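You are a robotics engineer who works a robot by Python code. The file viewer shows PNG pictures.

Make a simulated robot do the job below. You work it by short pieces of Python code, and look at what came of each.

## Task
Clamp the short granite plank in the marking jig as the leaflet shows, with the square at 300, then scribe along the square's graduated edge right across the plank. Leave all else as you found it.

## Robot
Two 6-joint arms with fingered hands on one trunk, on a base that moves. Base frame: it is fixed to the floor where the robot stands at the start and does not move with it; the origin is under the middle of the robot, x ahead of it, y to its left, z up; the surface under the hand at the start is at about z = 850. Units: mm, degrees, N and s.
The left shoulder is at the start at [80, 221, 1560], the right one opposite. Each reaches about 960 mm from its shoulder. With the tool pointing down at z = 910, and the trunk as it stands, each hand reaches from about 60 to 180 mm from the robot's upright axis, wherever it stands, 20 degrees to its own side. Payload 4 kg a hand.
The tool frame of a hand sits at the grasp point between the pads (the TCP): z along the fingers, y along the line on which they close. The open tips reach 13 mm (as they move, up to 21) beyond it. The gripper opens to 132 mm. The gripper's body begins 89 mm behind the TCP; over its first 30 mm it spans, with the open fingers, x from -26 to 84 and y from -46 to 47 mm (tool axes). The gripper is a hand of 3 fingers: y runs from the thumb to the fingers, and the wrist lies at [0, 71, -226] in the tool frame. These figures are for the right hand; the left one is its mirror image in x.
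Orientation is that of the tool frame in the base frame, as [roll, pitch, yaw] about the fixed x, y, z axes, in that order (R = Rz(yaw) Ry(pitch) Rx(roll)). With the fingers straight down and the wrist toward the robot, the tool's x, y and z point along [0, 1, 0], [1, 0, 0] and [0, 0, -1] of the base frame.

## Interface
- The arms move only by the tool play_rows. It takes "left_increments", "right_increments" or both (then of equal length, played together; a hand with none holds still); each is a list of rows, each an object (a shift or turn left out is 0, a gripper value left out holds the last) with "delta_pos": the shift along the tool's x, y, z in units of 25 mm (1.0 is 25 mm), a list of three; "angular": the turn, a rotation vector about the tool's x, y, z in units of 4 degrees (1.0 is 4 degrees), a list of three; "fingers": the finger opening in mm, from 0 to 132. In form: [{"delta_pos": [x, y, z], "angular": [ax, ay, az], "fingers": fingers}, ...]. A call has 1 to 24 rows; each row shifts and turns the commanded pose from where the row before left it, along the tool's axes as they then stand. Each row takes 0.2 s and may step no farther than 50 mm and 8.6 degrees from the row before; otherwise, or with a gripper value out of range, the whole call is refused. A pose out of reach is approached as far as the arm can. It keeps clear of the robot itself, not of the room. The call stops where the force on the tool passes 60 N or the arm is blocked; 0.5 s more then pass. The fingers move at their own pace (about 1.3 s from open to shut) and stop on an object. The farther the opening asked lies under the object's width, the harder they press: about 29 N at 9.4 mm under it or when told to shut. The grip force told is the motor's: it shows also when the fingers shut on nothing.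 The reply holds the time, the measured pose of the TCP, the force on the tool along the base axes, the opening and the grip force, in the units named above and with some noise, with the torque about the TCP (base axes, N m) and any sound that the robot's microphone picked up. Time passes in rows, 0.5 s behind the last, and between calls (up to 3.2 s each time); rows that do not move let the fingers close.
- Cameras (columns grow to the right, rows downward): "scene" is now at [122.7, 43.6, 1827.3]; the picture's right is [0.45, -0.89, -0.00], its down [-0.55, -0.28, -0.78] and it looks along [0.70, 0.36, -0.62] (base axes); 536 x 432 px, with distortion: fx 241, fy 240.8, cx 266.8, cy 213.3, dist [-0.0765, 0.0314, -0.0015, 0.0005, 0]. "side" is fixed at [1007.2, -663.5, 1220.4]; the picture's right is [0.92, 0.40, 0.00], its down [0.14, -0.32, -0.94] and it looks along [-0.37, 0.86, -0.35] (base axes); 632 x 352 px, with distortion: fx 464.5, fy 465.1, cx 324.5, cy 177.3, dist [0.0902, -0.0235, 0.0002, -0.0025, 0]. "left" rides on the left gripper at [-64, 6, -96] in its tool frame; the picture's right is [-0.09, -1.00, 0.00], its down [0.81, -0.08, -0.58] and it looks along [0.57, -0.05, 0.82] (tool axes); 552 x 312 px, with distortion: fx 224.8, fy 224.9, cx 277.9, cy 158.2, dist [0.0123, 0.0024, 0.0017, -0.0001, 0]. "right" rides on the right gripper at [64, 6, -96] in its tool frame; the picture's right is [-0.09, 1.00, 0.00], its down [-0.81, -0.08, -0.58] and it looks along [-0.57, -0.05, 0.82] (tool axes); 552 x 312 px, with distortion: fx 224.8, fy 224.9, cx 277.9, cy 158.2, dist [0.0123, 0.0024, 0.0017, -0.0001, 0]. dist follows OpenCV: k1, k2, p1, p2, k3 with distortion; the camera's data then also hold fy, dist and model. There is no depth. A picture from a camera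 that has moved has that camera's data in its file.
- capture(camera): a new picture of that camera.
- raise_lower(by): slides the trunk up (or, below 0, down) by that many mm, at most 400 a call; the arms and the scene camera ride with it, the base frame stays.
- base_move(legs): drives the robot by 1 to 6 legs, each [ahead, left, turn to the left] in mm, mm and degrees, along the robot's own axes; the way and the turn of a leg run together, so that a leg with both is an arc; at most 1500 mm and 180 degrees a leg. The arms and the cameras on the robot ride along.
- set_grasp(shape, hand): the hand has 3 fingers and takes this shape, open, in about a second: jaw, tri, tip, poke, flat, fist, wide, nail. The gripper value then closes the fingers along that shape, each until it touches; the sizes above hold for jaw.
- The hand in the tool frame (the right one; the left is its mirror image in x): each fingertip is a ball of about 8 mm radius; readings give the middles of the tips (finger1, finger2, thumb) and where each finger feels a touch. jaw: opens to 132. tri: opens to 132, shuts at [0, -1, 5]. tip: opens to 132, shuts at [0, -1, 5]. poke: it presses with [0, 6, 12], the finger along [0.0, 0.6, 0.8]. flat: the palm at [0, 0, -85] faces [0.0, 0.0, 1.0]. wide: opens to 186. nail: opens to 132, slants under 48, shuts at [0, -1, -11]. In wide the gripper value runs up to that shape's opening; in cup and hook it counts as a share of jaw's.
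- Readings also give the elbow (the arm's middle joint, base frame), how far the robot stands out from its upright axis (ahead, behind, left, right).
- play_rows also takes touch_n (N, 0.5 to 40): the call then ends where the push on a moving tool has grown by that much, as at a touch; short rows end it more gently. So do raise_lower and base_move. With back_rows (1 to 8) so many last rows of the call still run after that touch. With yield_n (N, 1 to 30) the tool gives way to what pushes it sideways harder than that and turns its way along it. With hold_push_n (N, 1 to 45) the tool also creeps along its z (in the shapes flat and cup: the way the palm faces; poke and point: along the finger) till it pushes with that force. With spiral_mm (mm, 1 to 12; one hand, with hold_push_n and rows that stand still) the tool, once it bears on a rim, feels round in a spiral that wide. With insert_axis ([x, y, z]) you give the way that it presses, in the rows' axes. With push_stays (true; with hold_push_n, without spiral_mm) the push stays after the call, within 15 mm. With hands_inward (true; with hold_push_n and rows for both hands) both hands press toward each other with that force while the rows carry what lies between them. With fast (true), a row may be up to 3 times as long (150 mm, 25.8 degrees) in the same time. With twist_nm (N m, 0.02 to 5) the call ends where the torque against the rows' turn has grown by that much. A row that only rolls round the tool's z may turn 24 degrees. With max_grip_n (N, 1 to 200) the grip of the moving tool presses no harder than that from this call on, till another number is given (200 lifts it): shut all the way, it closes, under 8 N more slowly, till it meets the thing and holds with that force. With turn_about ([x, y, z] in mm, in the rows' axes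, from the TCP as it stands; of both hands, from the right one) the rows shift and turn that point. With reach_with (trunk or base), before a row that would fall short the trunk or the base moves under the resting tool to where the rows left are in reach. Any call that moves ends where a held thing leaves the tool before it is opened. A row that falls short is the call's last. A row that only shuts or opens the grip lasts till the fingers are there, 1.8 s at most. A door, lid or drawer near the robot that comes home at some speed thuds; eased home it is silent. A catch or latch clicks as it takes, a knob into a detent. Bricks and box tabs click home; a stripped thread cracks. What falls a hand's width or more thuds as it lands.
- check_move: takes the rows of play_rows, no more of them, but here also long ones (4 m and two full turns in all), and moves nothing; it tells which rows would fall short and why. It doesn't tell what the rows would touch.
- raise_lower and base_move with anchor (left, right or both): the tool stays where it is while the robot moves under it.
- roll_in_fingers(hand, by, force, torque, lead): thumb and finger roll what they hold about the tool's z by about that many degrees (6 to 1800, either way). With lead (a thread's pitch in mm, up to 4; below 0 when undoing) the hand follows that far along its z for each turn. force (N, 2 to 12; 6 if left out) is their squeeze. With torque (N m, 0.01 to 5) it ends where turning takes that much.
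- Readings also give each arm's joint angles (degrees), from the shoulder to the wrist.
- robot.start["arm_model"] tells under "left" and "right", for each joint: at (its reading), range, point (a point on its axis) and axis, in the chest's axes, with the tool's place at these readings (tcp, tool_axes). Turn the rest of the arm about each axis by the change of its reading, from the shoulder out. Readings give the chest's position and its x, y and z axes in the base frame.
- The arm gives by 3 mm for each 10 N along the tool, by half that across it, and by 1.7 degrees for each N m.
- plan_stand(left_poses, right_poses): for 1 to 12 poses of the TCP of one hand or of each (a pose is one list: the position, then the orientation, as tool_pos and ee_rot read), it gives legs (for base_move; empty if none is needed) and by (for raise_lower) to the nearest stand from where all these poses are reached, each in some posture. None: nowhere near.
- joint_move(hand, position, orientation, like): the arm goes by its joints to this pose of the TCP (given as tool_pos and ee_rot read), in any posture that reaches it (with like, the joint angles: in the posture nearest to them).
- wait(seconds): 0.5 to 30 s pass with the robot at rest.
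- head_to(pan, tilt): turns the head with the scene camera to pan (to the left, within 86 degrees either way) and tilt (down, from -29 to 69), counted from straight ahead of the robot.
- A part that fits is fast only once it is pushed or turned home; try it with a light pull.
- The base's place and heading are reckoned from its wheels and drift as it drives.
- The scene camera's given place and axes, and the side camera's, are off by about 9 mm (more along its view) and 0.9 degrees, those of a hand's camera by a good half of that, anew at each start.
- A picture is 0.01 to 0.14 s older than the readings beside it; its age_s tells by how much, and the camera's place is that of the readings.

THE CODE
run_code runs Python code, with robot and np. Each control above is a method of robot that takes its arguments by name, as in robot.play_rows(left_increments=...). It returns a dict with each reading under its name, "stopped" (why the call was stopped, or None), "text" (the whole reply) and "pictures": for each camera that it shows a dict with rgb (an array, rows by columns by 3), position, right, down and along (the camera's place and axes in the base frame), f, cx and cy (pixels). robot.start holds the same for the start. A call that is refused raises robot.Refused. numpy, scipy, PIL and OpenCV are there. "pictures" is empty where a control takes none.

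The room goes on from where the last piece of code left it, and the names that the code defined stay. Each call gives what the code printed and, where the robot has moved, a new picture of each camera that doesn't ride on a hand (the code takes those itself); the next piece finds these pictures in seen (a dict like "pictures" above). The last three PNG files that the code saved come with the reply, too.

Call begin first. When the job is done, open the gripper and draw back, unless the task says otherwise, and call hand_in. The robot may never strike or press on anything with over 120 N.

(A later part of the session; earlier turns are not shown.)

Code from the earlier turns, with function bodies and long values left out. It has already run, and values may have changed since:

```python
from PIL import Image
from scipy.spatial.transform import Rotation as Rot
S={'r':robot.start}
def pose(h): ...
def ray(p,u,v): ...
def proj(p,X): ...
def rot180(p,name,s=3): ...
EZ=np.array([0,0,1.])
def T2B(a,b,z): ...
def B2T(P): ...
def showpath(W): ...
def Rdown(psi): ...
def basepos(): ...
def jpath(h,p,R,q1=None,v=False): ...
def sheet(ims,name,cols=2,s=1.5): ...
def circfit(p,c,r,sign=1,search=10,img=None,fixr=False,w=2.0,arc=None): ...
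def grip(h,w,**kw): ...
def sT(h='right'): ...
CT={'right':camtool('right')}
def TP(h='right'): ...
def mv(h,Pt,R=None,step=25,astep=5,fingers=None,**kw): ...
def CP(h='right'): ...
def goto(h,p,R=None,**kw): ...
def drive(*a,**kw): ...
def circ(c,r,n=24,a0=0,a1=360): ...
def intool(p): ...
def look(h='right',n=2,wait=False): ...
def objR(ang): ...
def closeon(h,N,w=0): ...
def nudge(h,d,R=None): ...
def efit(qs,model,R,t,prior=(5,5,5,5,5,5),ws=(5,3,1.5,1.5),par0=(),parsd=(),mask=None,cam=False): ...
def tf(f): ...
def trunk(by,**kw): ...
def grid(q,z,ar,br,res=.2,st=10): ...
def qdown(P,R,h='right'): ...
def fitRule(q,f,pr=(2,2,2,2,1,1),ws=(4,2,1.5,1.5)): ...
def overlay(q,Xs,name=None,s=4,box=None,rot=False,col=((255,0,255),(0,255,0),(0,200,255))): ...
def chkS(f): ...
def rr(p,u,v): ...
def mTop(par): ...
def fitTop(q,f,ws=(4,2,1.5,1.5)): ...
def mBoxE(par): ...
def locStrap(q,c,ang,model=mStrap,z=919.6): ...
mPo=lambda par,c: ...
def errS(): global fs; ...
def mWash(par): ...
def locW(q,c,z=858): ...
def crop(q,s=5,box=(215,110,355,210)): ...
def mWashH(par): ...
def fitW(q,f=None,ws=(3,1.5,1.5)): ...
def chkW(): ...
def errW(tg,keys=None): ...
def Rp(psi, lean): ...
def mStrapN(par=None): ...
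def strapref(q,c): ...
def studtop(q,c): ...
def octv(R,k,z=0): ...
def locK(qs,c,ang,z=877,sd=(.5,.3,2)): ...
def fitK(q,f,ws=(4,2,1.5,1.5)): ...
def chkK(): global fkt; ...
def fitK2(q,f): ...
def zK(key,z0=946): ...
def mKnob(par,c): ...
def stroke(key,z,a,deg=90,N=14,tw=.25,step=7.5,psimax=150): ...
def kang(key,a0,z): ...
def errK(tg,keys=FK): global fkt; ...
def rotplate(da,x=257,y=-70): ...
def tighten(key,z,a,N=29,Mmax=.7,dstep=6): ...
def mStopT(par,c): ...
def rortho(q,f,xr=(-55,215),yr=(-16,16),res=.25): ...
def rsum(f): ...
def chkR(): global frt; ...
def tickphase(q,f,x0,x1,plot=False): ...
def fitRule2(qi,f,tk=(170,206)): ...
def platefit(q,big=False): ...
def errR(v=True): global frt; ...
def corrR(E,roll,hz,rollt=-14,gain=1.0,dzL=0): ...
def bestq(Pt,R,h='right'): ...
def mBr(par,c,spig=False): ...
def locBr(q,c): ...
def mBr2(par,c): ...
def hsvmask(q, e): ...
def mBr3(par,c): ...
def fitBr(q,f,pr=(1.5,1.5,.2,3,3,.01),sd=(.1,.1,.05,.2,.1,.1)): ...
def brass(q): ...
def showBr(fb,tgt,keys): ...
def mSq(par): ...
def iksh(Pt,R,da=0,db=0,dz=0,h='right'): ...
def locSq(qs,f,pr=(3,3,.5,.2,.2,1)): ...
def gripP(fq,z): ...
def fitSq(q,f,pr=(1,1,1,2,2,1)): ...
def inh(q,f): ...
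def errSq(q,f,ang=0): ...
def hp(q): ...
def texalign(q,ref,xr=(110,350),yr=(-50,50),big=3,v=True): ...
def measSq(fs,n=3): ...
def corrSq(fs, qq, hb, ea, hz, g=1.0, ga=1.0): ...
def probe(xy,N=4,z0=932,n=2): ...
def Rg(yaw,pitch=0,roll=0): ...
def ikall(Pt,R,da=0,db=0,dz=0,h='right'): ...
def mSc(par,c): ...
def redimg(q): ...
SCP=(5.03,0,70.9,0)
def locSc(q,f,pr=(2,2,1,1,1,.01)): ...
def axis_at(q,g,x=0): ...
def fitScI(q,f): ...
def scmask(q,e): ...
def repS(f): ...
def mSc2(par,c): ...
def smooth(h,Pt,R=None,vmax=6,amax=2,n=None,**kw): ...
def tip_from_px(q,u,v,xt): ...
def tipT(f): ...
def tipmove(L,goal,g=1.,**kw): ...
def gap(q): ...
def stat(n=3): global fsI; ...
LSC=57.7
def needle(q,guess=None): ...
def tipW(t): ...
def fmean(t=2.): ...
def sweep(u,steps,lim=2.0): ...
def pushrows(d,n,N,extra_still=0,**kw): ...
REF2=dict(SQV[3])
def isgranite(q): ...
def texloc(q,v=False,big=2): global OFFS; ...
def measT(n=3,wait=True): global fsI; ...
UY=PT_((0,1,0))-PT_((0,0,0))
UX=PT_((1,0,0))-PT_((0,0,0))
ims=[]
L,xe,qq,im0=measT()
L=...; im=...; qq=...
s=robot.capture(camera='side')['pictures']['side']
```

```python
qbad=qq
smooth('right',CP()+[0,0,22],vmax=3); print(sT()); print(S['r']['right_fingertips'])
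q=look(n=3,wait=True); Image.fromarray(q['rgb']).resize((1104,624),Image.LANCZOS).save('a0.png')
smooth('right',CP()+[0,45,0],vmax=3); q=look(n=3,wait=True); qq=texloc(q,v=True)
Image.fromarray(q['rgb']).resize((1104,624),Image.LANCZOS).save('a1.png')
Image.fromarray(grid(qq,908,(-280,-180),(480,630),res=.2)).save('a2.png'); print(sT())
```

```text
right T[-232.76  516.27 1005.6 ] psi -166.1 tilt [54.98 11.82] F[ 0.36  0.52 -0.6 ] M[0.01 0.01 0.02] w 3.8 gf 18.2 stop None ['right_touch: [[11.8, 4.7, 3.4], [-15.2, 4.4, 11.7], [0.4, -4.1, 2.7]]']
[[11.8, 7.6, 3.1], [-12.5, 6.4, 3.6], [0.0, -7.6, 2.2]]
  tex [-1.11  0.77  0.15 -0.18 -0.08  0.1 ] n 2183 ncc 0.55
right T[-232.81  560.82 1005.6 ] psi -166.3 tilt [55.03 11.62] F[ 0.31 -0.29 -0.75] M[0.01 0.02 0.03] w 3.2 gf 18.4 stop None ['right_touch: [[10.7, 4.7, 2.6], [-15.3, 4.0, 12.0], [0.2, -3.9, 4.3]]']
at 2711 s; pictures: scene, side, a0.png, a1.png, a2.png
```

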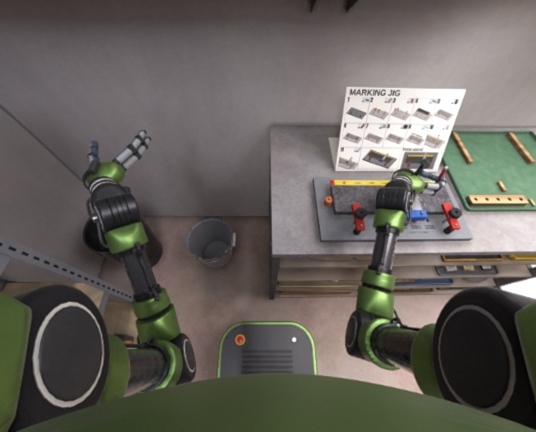

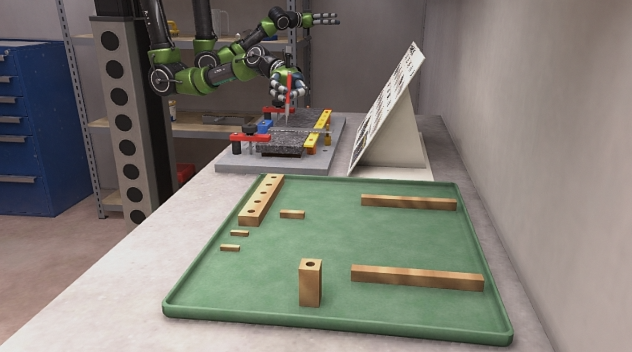

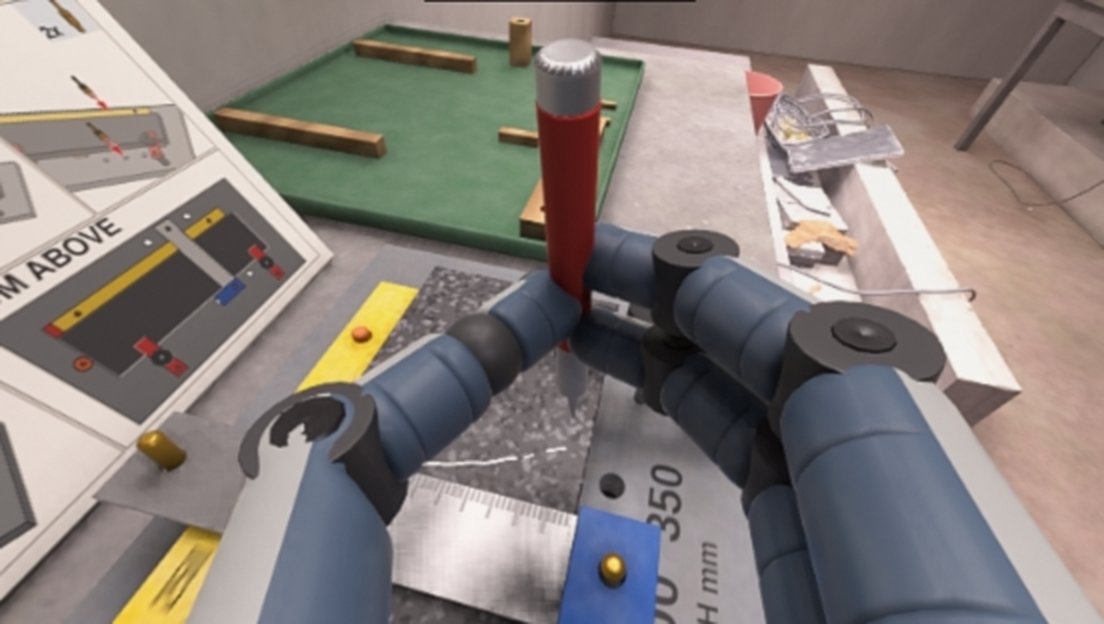

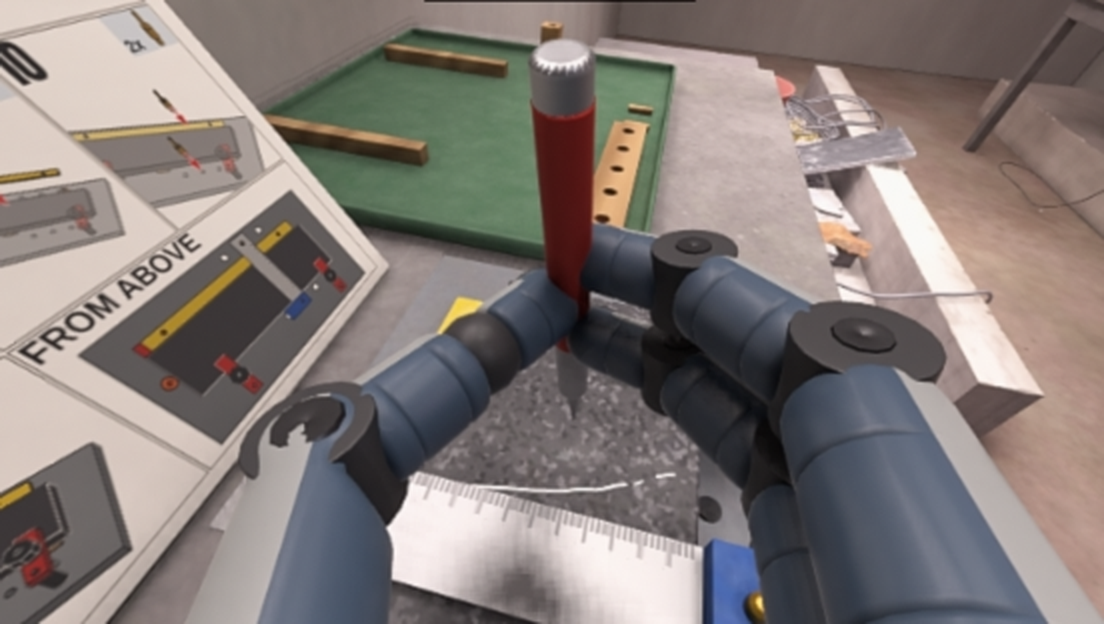

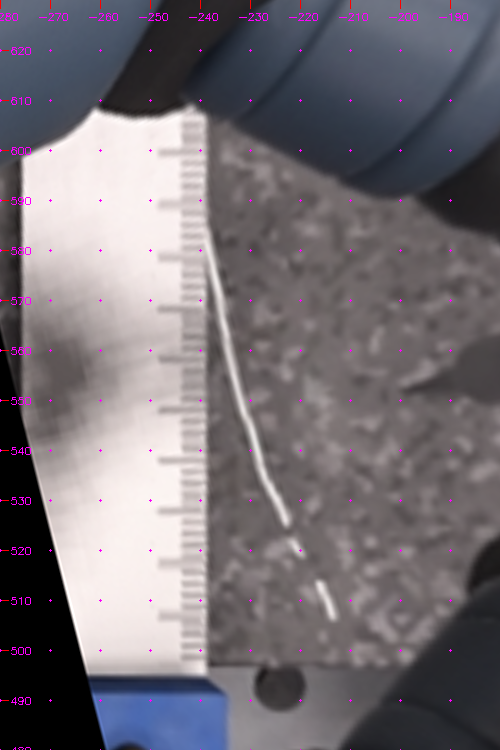

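```python
def scpose(zc,lean_z,lean_y,x0):
    d=np.array([1,np.tan(np.radians(lean_y)),np.tan(np.radians(lean_z))]); d/=np.linalg.norm(d)
    e1=np.array([0,0,-1.]); e1=e1-d*(e1@d); e1/=np.linalg.norm(e1)
    return dict(R=np.array([e1,np.cross(d,e1),d]).T,t=np.array([0,0,zc])+d*x0)
def fitScTip(q,f,px):
    """handle outline plus the tip's pixel"""
    g=efit(redimg(intool(q)),mSc,f['R'],f['t'],prior=(3,3,2,6,6,.01),ws=(8,5,3,1.5,1.5),par0=SCP,parsd=(.03,.01,.1,.1),cam=True,mask=scmask)
    tip=g['t']+g['R']@[0,0,-LSC]; print('tip',tip,'px',proj(CT['right'],tip[None])[0],px); return g
g=fitScTip(q,scpose(4.5,-25,3,-19),(287.2,208.7)); repS(g)
overlay(intool(q),[g['X'],(g['t']+g['R']@[0,0,-LSC])[None]],'a0.png',s=4,box=(220,0,350,240))
```

```text
tip [-74.18  -4.74  41.29] px [285.7  201.85] (287.2, 208.7)
  axis at x=0 [-0.4   8.04] lean y,z [  3.35 -25.68] x0 -21.60 med 0.10 inl 0.90 n 31 sd [0.31 0.14 0.51 0.13 0.3 ] w 3.2 gf 18.4
at 2711 s; pictures: a0.png
```

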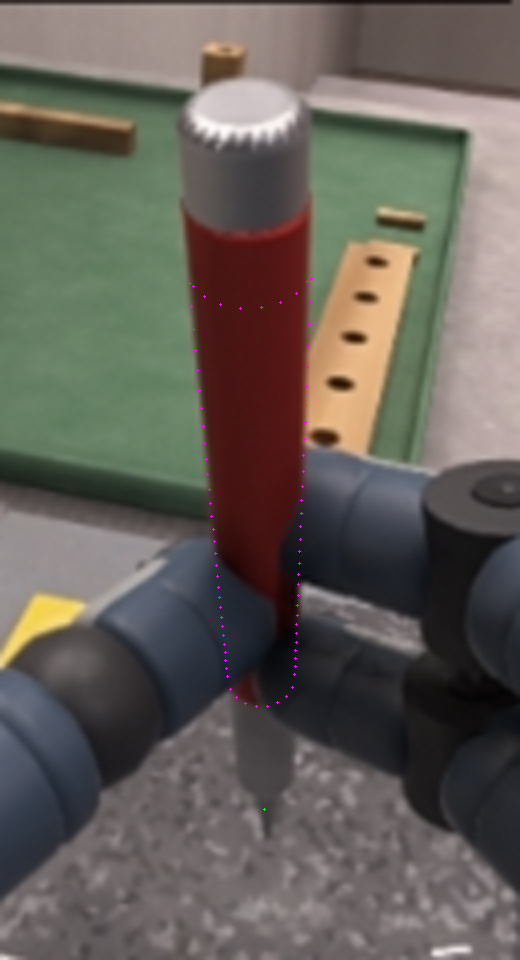

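```python
g=fitScTip(q,scpose(6.5,-23,3,-17.5),(287.2,208.7)); repS(g)
overlay(intool(q),[g['X'],(g['t']+g['R']@[0,0,-LSC])[None]],'a0.png',s=4,box=(220,0,350,240))
fsI=g; S['scr']=False
def stat(n=3):
    global fsI
    q=look(n=n,wait=True); fsI=fitScI(q,fsI); repS(fsI); print('    touch',S['r'].get('right_touch'),'F',B2T(S['r']['right_mean force'])); return q
smooth('right',CP()+[-10,10,35],vmax=3); q=stat()
drive(-330,10,touch_n=15); q=stat(); print(sT())
Image.fromarray(q['rgb']).resize((1104,624),Image.LANCZOS).save('a1.png')
```

```text
tip [-71.8   -4.46  33.43] px [285.99 207.09] (287.2, 208.7)
  axis at x=0 [-0.4   6.46] lean y,z [  3.24 -21.52] x0 -17.86 med 0.12 inl 0.90 n 39 sd [0.25 0.1  0.37 0.1  0.31] w 3.2 gf 18.4
  axis at x=0 [-0.37  5.99] lean y,z [  3.66 -20.96] x0 -17.77 med 0.13 inl 0.88 n 41 sd [0.28 0.1  0.33 0.1  0.32] w 3.3 gf 18.8
    touch [[11.6, 5.1, 3.8], [-14.4, 2.9, 12.0], [0.2, -3.7, 3.5]] F [ 0.03 -0.09 -0.34]
base [-330.7    1.4   -0.2] None []
  axis at x=0 [-0.93  7.04] lean y,z [  2.38 -20.52] x0 -18.27 med 0.11 inl 0.90 n 41 sd [0.26 0.09 0.34 0.1  0.31] w 2.7 gf 18.2
    touch [[11.2, 4.9, 3.0], [-14.7, 2.4, 11.8], [-0.3, -4.9, 3.8]] F [ 0.33 -0.11 -0.57]
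right T[ 195.44  575.28 1040.9 ] psi -166.1 tilt [54.97 11.8 ] F[ 0.33 -0.11 -0.57] M[-0.02  0.05  0.  ] w 2.7 gf 18.2 stop None ['right_touch: [[11.2, 4.9, 3.0], [-14.7, 2.4, 11.8], [-0.3, -4.9, 3.8]]']
at 2726 s; pictures: scene, side, a0.png, a1.png
```

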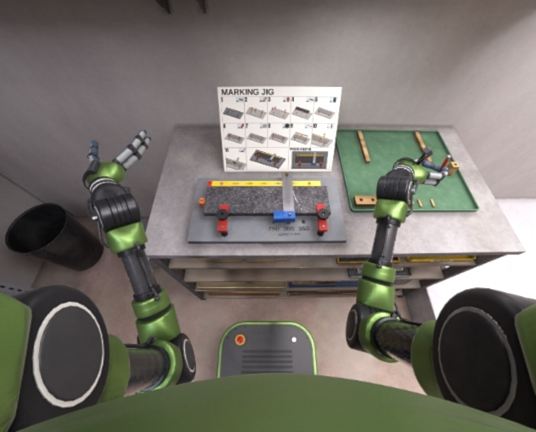

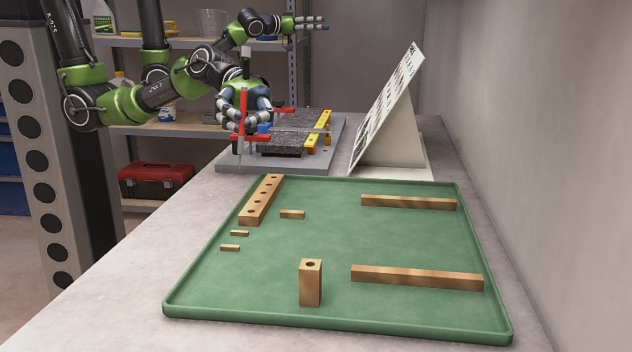

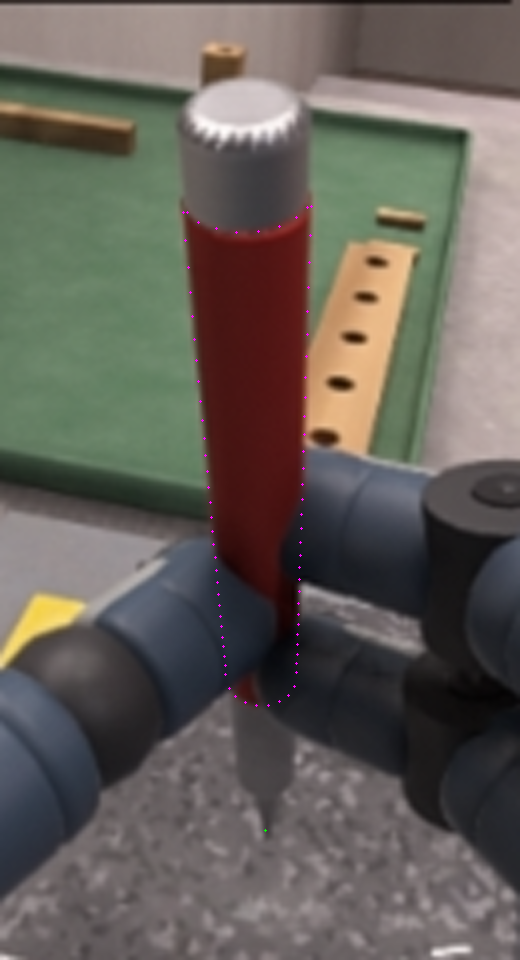

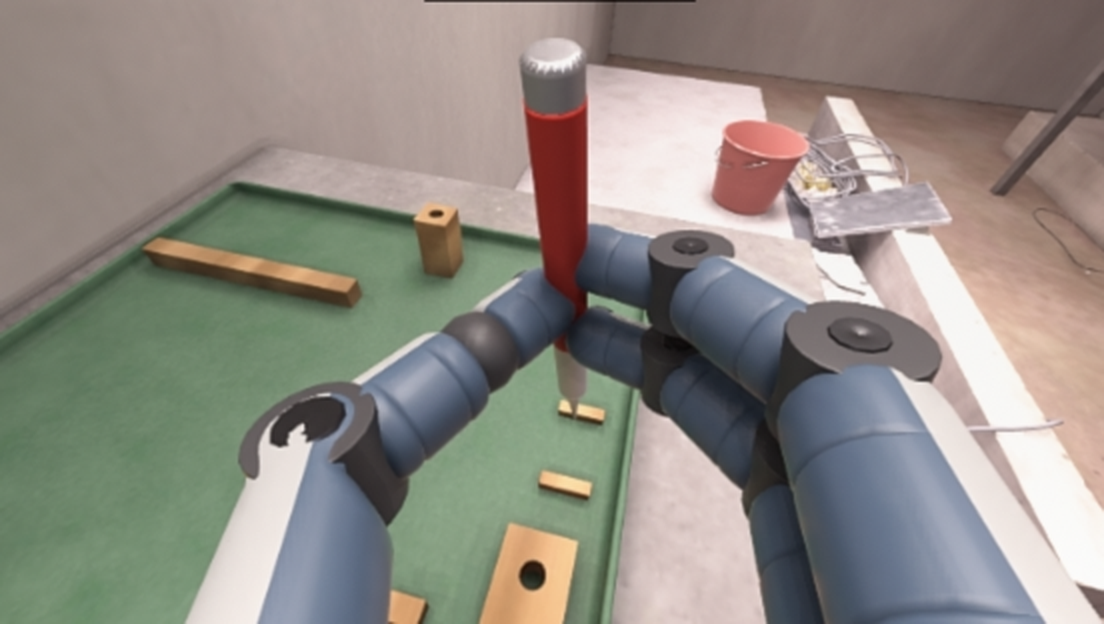

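```python
a0,b0,_=basepos()
smooth('right',(a0+450,b0+600,1045),Rg(-50,19,-4),vmax=6,amax=2); q=stat()
smooth('right',(a0+345,b0+630,1045),Rg(-20,21,-3),vmax=7,amax=2); q=stat(); print(sT(),S['r']['right_joint angles'])
trunk(80,anchor='right'); drive(62,23,touch_n=15); q=stat(); print(sT())
def upright(f,R0):
    d=R0@f['R'][:,2]; rv=np.cross(d,EZ); return Rot.from_rotvec(rv/np.linalg.norm(rv)*np.arcsin(np.linalg.norm(rv))).as_matrix()@R0
R=upright(fsI,pose('right')[1]); tipt=fsI['t']+fsI['R']@[0,0,-LSC]
smooth('right',np.array([401.5,700,935])-B2T(R@tipt),R,vmax=4); q=stat()
cf,r_,e_,stg=circfit(q,np.array([401.5,710,909.5]),5.7,search=14); print(cf,r_,e_,stg)
overlay(q,[np.array([T2B(*p) for p in circ(cf,5.7,20)[0]]),(q['tp']+q['tR']@(fsI['t']+fsI['R']@[0,0,-LSC]))[None]],'a0.png',s=6,box=(220,130,360,270))
```

```text
axis at x=0 [-0.77  6.38] lean y,z [  2.24 -21.5 ] x0 -17.91 med 0.03 inl 0.95 n 39 sd [0.3  0.09 0.33 0.09 0.32] w 2.8 gf 18.2
    touch [[10.9, 5.4, 3.5], [-15.0, 4.5, 11.3], [-0.3, -4.9, 3.9]] F [-0.39 -0.04 -0.56]
  axis at x=0 [-0.45  6.49] lean y,z [  2.84 -21.74] x0 -17.69 med 0.13 inl 0.82 n 39 sd [0.31 0.1  0.35 0.1  0.34] w 2.8 gf 17.8
    touch [[11.1, 5.1, 2.9], [-14.8, 4.0, 12.4], [-0.3, -5.5, 3.4]] F [ 0.15  0.23 -0.4 ]
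right T[  14.51  630.65 1044.6 ] psi -108.9 tilt [18.27 50.24] F[ 0.15  0.23 -0.4 ] M[-0.02 -0.02  0.04] w 2.8 gf 17.8 stop None ['right_touch: [[11.1, 5.1, 2.9], [-14.8, 4.0, 12.4], [-0.3, -5.5, 3.4]]'] [19.6, -0.5, 0.0, 121.5, 45.8, -63.6, 61.4]
trunk 1439.8 None ['right_touch: [[10.7, 5.0, 3.5], [-14.9, 3.7, 11.3], [0.0, -4.6, 3.8]]']
base [62.3 23.   0.1] None []
  axis at x=0 [-0.53  7.41] lean y,z [  3.52 -20.71] x0 -18.01 med 0.12 inl 0.93 n 41 sd [0.26 0.09 0.34 0.09 0.3 ] w 2.8 gf 18.1
    touch [[11.2, 4.8, 2.4], [-14.7, 3.9, 11.3], [-0.1, -4.7, 4.0]] F [ 0.12  0.04 -0.44]
right T[ 402.12  657.57 1044.6 ] psi -108.5 tilt [17.91 50.37] F[ 0.12  0.04 -0.44] M[ 0.01 -0.    0.05] w 2.8 gf 18.1 stop None ['right_touch: [[11.2, 4.8, 2.4], [-14.7, 3.9, 11.3], [-0.1, -4.7, 4.0]]']
  axis at x=0 [-0.65  7.42] lean y,z [  3.05 -21.22] x0 -17.77 med 0.11 inl 0.93 n 41 sd [0.28 0.09 0.34 0.09 0.32] w 2.8 gf 18.4
    touch [[11.0, 4.3, 3.2], [-14.3, 4.6, 11.8], [1.4, -5.5, 5.1]] F [ 0.12  0.14 -0.47]
[399.73 716.88 909.5 ] 5.566057975609188 0.02221244736683925 74.33956146240234
at 2752 s; pictures: scene, side, a0.png
```

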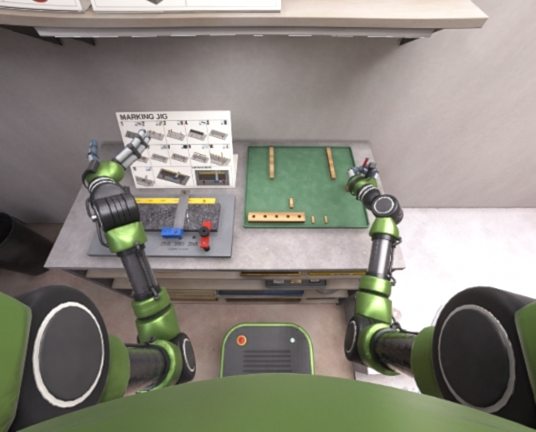

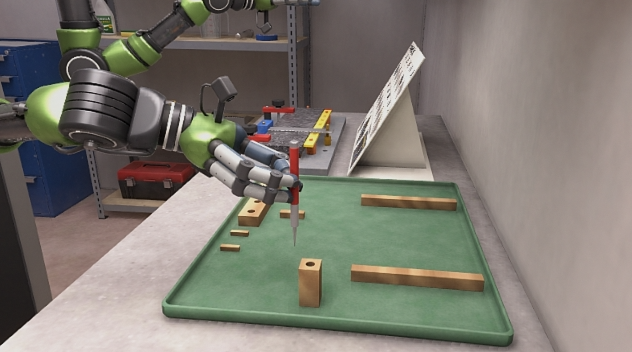

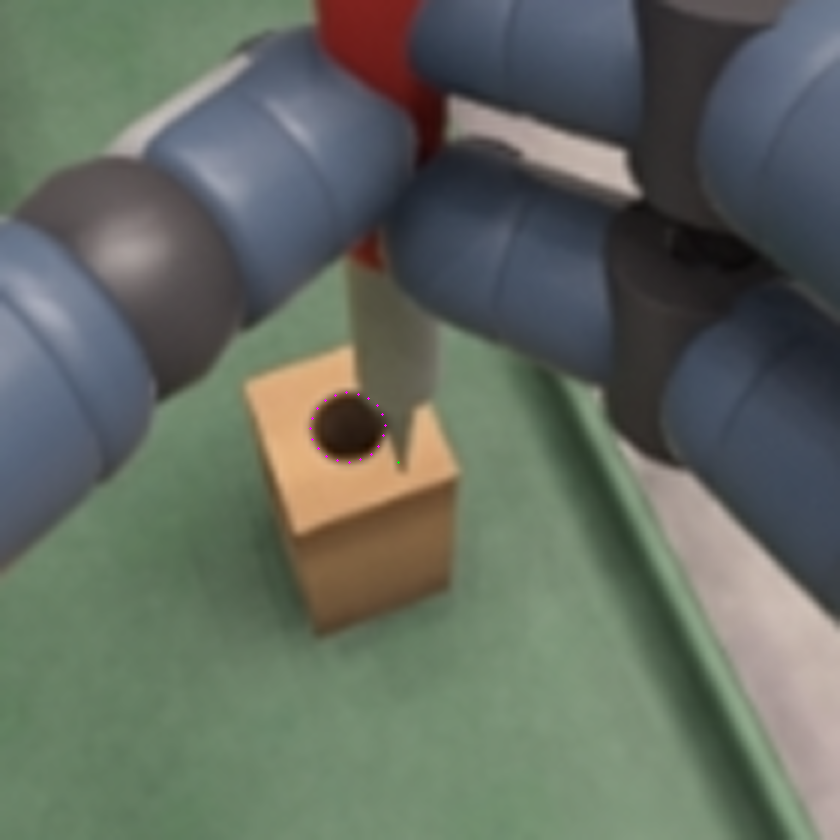

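```python
HC=cf.copy()
def tipPx(q,px,f):
    o,w=ray(intool(q),*px); m=f['t']+f['R']@[0,0,-LSC]; d=f['R'][:,2]; return o+w*((m-o)@d)/(w@d)
TP_=tipPx(q,(220+402/6-.42,130+476/6-.42),fsI); BAR=TP_+fsI['R'][:,2]*26; print(TP_)
for hz in (6,-18,-22):
    q=look(n=3,wait=True); d=HC+[0,0,hz+26]-B2T(q['tp']+q['tR']@BAR); print(d); smooth('right',CP()+d,vmax=2.5,touch_n=3)
q=stat(); print(HC+[0,0,4]-B2T(q['tp']+q['tR']@BAR))
overlay(q,[np.array([T2B(*p) for p in circ(HC,5.7,20)[0]])],'a0.png',s=7,box=(240,140,340,250))
s=robot.capture(camera='side')['pictures']['side']
Image.fromarray(s['rgb'][160:300,260:360]).resize((700,980),Image.LANCZOS).save('a1.png')
```

```text
[-72.51  -4.08  32.17]
[ -1.37  20.28 -19.59]
[ -1.39  -1.07 -23.54]
[ 0.44  0.6  -4.19]
  axis at x=0 [-0.51  6.96] lean y,z [  2.75 -20.99] x0 -17.83 med 0.04 inl 0.89 n 38 sd [0.31 0.09 0.34 0.09 0.34] w 2.8 gf 18.2
    touch [[11.5, 4.6, 2.5], [-14.0, 4.3, 11.7], [0.8, -5.2, 4.9]] F [-0.15  0.16 -0.54]
[-0.34 -0.32 -1.09]
at 2762 s; pictures: scene, side, a0.png, a1.png
```

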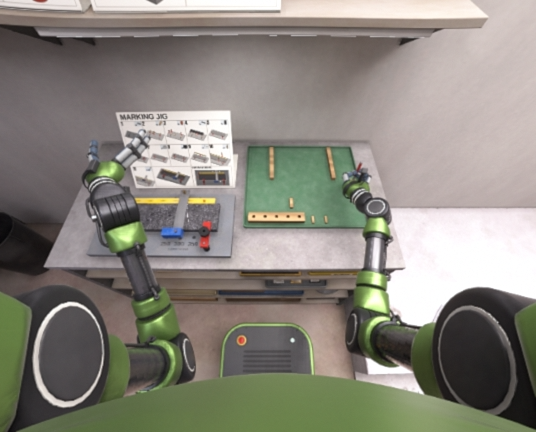

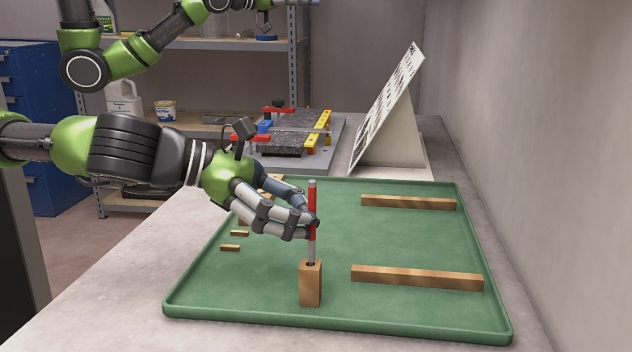

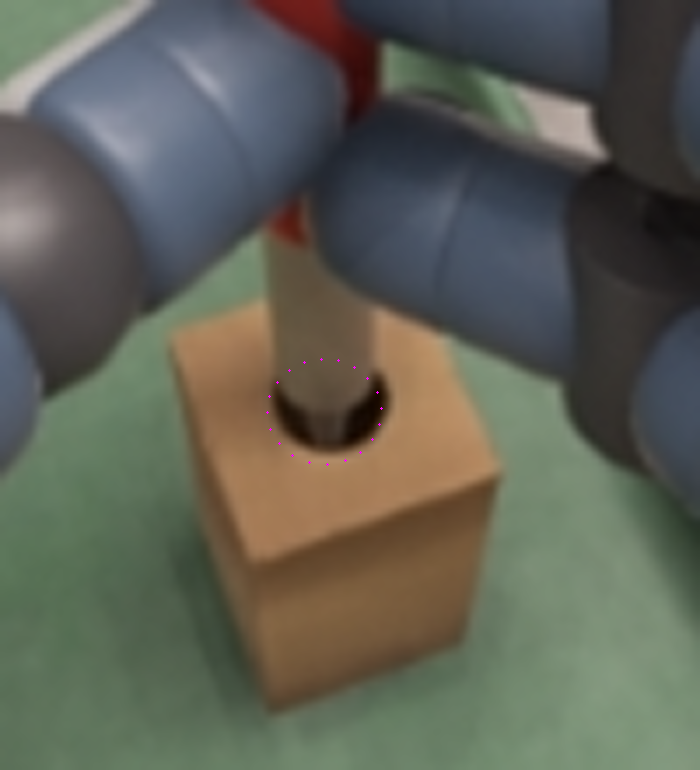

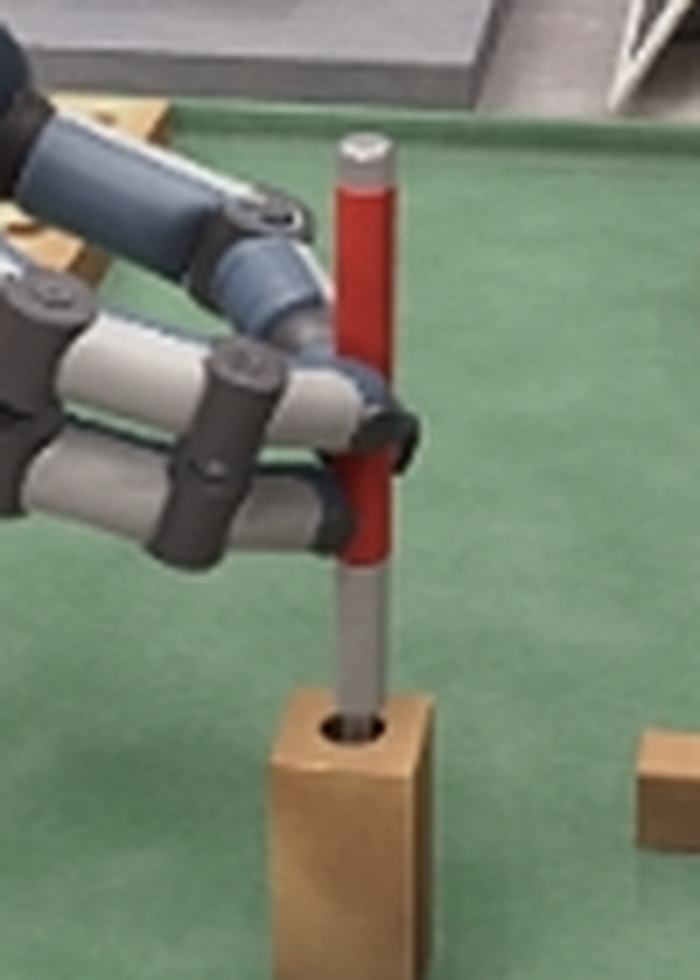

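```python
smooth('right',CP()+[.5,-1.5,-2],vmax=1.); z0=TP()[2]
r=pushrows((0,0,0),1,2,20); print(sT(),TP()[2]-z0)
q=stat()
overlay(q,[np.array([T2B(*p) for p in circ(HC,5.7,20)[0]])],'a0.png',s=7,box=(240,140,340,250))
s=robot.capture(camera='side')['pictures']['side']
Image.fromarray(s['rgb'][160:300,260:360]).resize((700,980),Image.LANCZOS).save('a1.png')
```

```text
right T[398.91 711.5  949.1 ] psi -108.6 tilt [18.31 50.65] F[-0.   -0.08 -0.56] M[ 0.01  0.03 -0.03] w 2.6 gf 17.6 stop None ['right_touch: [[12.2, 4.1, 3.5], [-14.8, 4.0, 12.2], [1.4, -5.2, 5.7]]'] -16.799999999999955
  axis at x=0 [-0.61  7.33] lean y,z [  2.95 -21.18] x0 -17.68 med 0.12 inl 0.90 n 41 sd [0.26 0.09 0.34 0.09 0.3 ] w 2.6 gf 17.6
    touch [[10.9, 5.6, 2.9], [-14.1, 3.5, 12.0], [2.3, -4.7, 4.6]] F [-0.07  0.36 -0.66]
at 2768 s; pictures: scene, side, a0.png, a1.png
```

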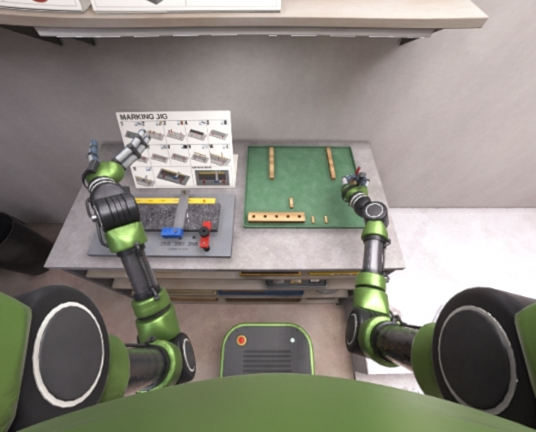

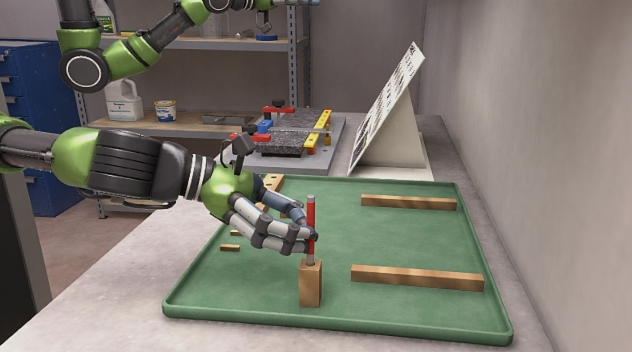

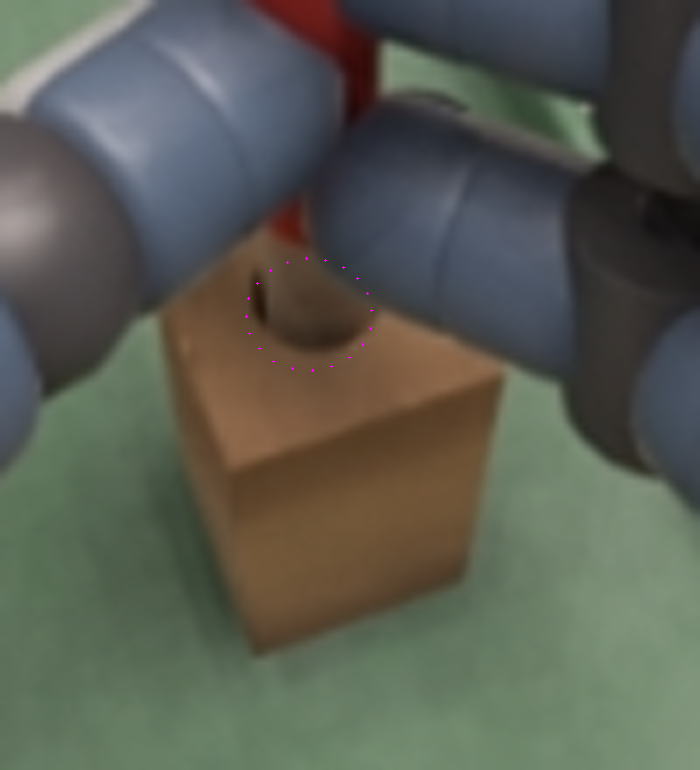

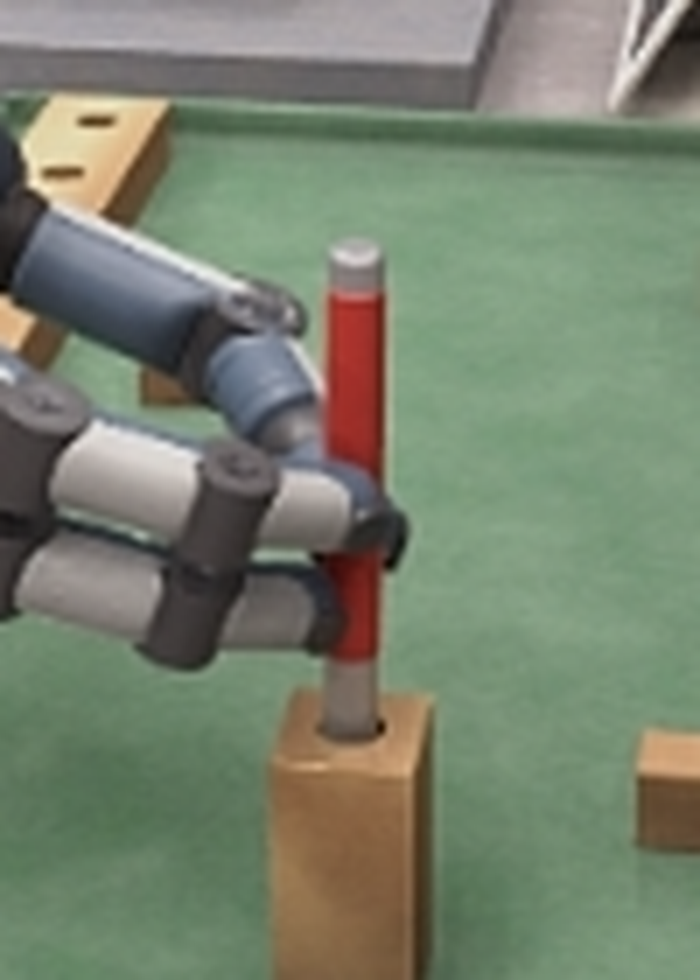

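```python
r=pushrows((0,0,0),1,2,20); print(sT())
grip('right',28); grip('right',28); print(sT())
R=pose('right')[1]; zt=B2T(R[:,2]); zh=np.r_[zt[:2]/np.linalg.norm(zt[:2]),0]
smooth('right',CP()-zh*45+[0,0,8],vmax=5); q=look(n=3,wait=True)
g=locSc(q,dict(R=objR(0),t=T2B(HC[0],HC[1]+1,916)),pr=(3,3,1,2,2,.01)); print(tf(g),g['x'],g['med']); fsc=g
print(sT('left'),S['r']['left_joint angles'])
for P in [(-230,555,990)]:
    for psi in (0,-30,-60,-90,-120):
        print(psi,ikall(P,Rdown(psi),h='left'))
```

```text
right T[399.37 710.95 937.5 ] psi -108.7 tilt [18.41 50.65] F[ 0.05 -0.26  0.44] M[0.02 0.03 0.  ] w 2.6 gf 18.0 stop None ['right_touch: [[10.9, 5.4, 3.3], [-14.7, 4.0, 12.4], [0.8, -5.1, 5.1]]']
right T[399.19 710.69 937.1 ] psi -108.6 tilt [18.31 50.65] F[ 0.21 -0.44  0.39] M[ 0.04 -0.   -0.01] w 27.1 gf 0.1 stop None []
[401.46 718.41 916.6 ] [ 1.73  0.53  0.6   0.73 -0.38 -0.  ] 0.12461287306561146
left T[-335.35  608.29 1225.8 ] psi -88.9 tilt [-1.13 57.28] F[ 0.09 -0.08  0.5 ] M[-0.01  0.01  0.  ] w 130.8 gf 0.1 stop None [] [20.1, -6.4, 0.0, 132.8, -29.6, -45.4, -60.2]
0 [([8, 26, 0, 87, 169, 152, 164], -36.8), ([8, 26, 0, 87, -11, -152, -16], -36.8)]
-30 [([4, 24, 0, 90, 144, 143, 122], -27.6), ([4, 24, 0, 90, -36, -143, -58], -27.6)]
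-60 [([1, 20, 0, 96, 135, 128, 94], -12.6), ([1, 20, 0, 96, -45, -128, -86], -12.6)]
-90 [([0, 15, 0, 103, 136, 111, 71], 4.0), ([0, 15, 0, 103, -44, -111, -109], 4.0)]
-120 [([2, 10, 0, 110, 147, 95, 48], 17.3), ([2, 10, 0, 110, -33, -95, -132], 19.8)]
at 2778 s; pictures: scene, side
```

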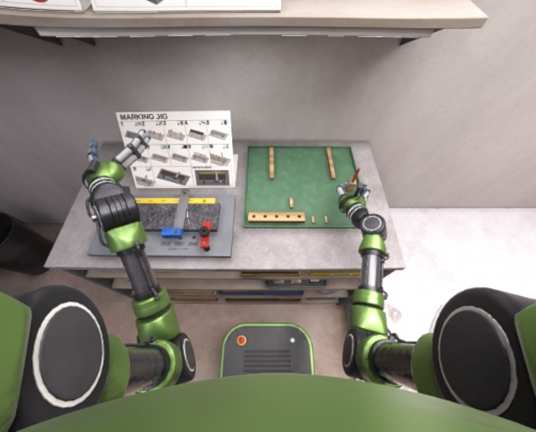

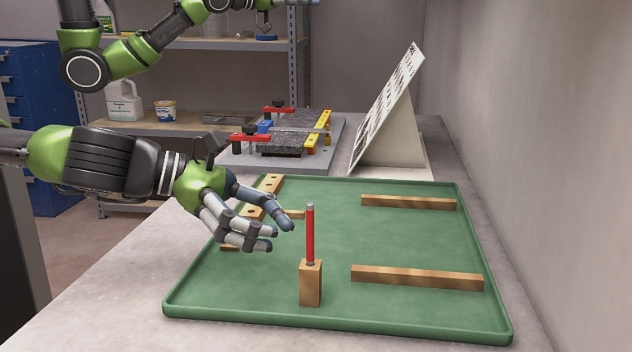

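```python
PL0=pose('left'); qL0=np.array(S['r']['left_joint angles'])
P=T2B(-200,560,1000); R=Rdown(-108); ql=qdown(P,R,'left'); W=jpath('left',P,R,ql); showpath(W)
r=goto('left',P,R,q=ql,zmin=975); print(sT('left'))
mv('left',(-200,575,965),R); ql1=look('left',n=3,wait=True)
ql1['noHM']=True
qq=texalign(ql1,REF2,xr=(305,400),yr=(-52,52),big=12)
rot180(ql1,'a0.png',2); Image.fromarray(grid(qq,908,(-280,-190),(485,625),res=.14)).save('a1.png')
```

```text
[-335.35  608.29 1225.8 ] [-254.41  622.81 1237.29] [-416.79  619.77 1214.48]
[-324.91  626.34 1175.45] [-243.51  642.12 1179.76] [-406.78  635.95 1165.52]
[-310.45  634.8  1128.23] [-228.66  648.8  1125.28] [-392.52  644.27 1120.01]
[-292.63  633.96 1086.16] [-210.67  643.33 1076.79] [-374.65  644.95 1079.37]
[-272.14  624.66 1051.08] [-190.36  627.02 1036.96] [-353.77  638.51 1044.88]
[-249.58  608.15 1024.43] [-168.47  601.8  1007.88] [-330.43  625.73 1017.54]
[-225.43  586.01 1007.24] [-145.57  570.12  991.  ] [-305.07  607.63  998.11]
[-200.  560. 1000.] [-122.01  534.66  987.  ] [-277.99  585.34  987.  ]
[-200.  560. 1000.] [-122.01  534.66  987.  ] [-277.99  585.34  987.  ]
left T[-199.04  561.45  998.7 ] psi -108.3 tilt [-0.22 -0.03] F[ 0.02 -0.63 -0.8 ] M[0.02 0.   0.  ] w 130.8 gf 0.0 stop None []
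  tex [-3.98 -8.59  0.13 -0.    0.02 -0.01] n 3777 ncc 0.74
at 2783 s; pictures: scene, side, a0.png, a1.png
```

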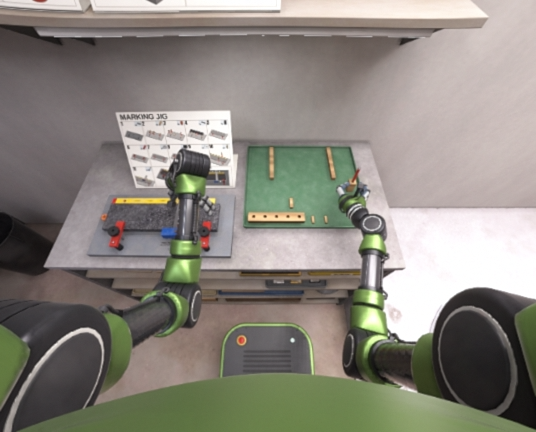

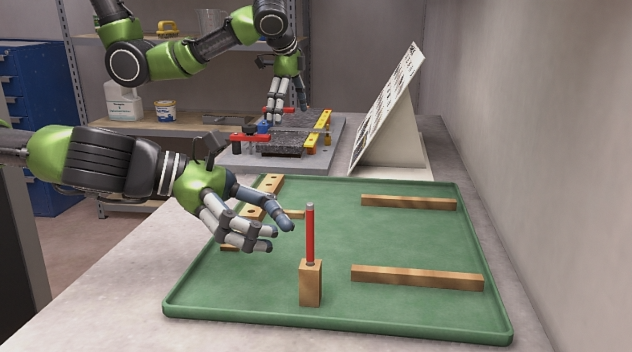

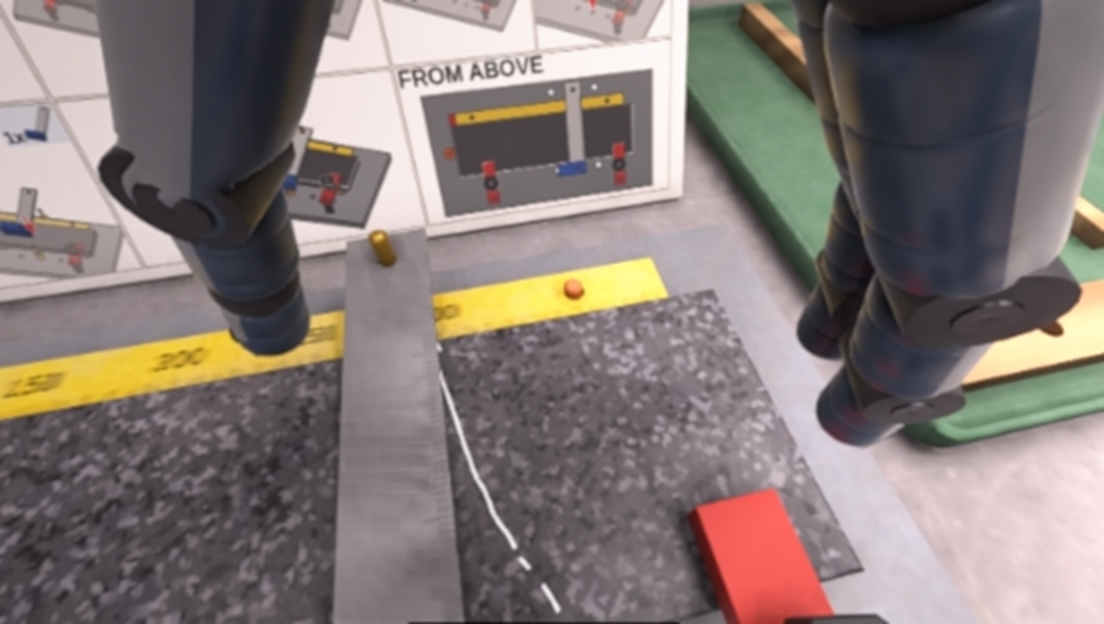

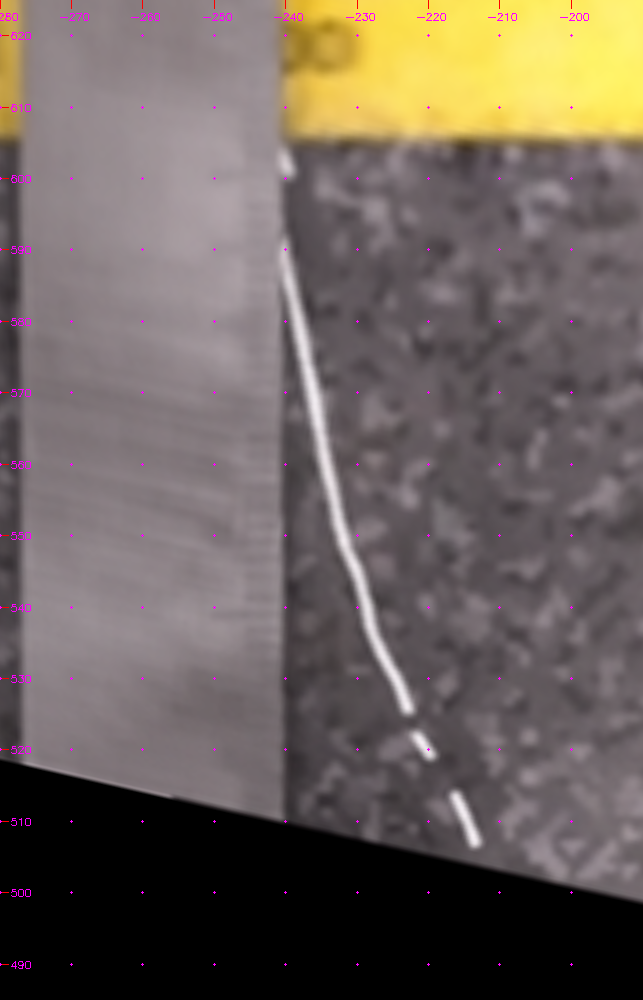

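```python
mv('left',(-200,560,1010)); r=goto('left',PL0[0],PL0[1],q=qL0,zmin=975); print(sT('left'))
R=Rg(-10,0,0); zt=B2T(R[:,2]); c=np.r_[tf(fsc)[:2],933.7]; P=c-B2T(R@[0,-.2,6.4])
smooth('right',P-zt*45+[0,0,12],R,vmax=4,amax=2); grip('right',26)
smooth('right',P-zt*25,R,vmax=4); q=look(n=3,wait=True); fsc=locSc(q,fsc); print(tf(fsc),fsc['med'],axis_at(q,fsc))
c=np.r_[tf(fsc)[:2],933.7]; P=c-B2T(R@[0,-.2,6.4])
r=smooth('right',P,vmax=3,touch_n=3); print(sT())
for i in range(6):
    q=look(n=3,wait=True); g=locSc(q,fsc); it,an,x0=axis_at(q,g); print(tf(g),g['med'],g['inl'],it,an,x0)
    d=it-np.array([0,-.2,5.7]); d[0]=x0+17.0
    if np.abs(d[1:]).max()<.5 and abs(d[0])<1.2: break
    nudge('right',B2T(q['tR']@d)*.7)
fsI=inh(q,g); grip('right',15)
for N in (6,11,15):
    closeon('right',N); q=look(n=3); fsI=fitScI(q,fsI); repS(fsI)
print(S['r']['right_fingertips'])
overlay(intool(q),fsI['X'],'a0.png',s=3,box=(130,0,430,312))
```

```text
left T[-336.93  608.24 1225.8 ] psi -88.9 tilt [-1.12 57.28] F[-0.16  0.88 -0.4 ] M[ 0.01 -0.04 -0.01] w 130.8 gf 0.1 stop None []
[401.49 720.   916.34] 0.11022456636874141 (array([ 0.  ,  0.61, 32.29]), array([ 0.11, -1.16]), np.float64(-17.45450765041954))
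right T[400.18 715.09 933.7 ] psi -99.9 tilt [ 9.85 56.44] F[ 0.68 -0.51  0.5 ] M[0.01 0.01 0.  ] w 25.1 gf 0.1 stop None []
[401.09 719.32 915.96] 0.1194260559244468 0.9868421052631579 [0.   0.75 4.35] [ 0.14 -1.74] -17.965094727967735
[401.   718.82 916.68] 0.1190397387676927 0.9605263157894737 [0.   0.44 5.47] [ 0.14 -1.5 ] -17.064971926851552
[399.92 718.88 916.29] 0.11951934038513719 1.0 [ 0.   -0.66  5.37] [ 0.12 -1.38] -17.21570315490178
right T[399.1  713.22 933.  ] psi -99.9 tilt [ 9.85 56.44] F[-0.14 -0.11 -0.04] M[0. 0. 0.] w 7.2 gf 6.2 stop None ['right_touch: [[11.7, 4.3, 3.9], [-11.2, 4.3, 5.0], [0.4, -5.8, 3.6]]']
  axis at x=0 [-0.8  4.8] lean y,z [ 0.77 -2.46] x0 -17.03 med 0.11 inl 1.00 n 53 sd [0.06 0.19 0.15 0.49 0.09] w 7.2 gf 6.2
right T[399.1  713.22 933.  ] psi -99.9 tilt [ 9.85 56.44] F[-0.22  0.14  0.18] M[-0.01 -0.01  0.01] w 7.4 gf 10.4 stop None ['right_touch: [[11.7, 4.1, 3.7], [-10.4, 4.1, 4.2], [0.0, -4.8, 3.6]]']
  axis at x=0 [-0.59  4.27] lean y,z [ 0.59 -2.79] x0 -16.96 med 0.11 inl 0.98 n 54 sd [0.06 0.19 0.15 0.49 0.08] w 7.4 gf 10.4
right T[399.1  713.22 933.  ] psi -99.9 tilt [ 9.85 56.44] F[-0.46 -0.07 -0.11] M[0.02 0.   0.01] w 7.2 gf 15.2 stop None ['right_touch: [[11.4, 3.8, 4.2], [-11.0, 4.0, 4.3], [0.0, -4.7, 3.6]]']
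  axis at x=0 [-0.63  4.45] lean y,z [ 0.58 -2.3 ] x0 -17.08 med 0.12 inl 0.98 n 54 sd [0.06 0.18 0.16 0.51 0.09] w 7.2 gf 15.2
[[12.1, 10.0, 5.0], [-11.8, 9.8, 5.5], [0.3, -12.4, 2.6]]
at 2806 s; pictures: scene, side, a0.png
```

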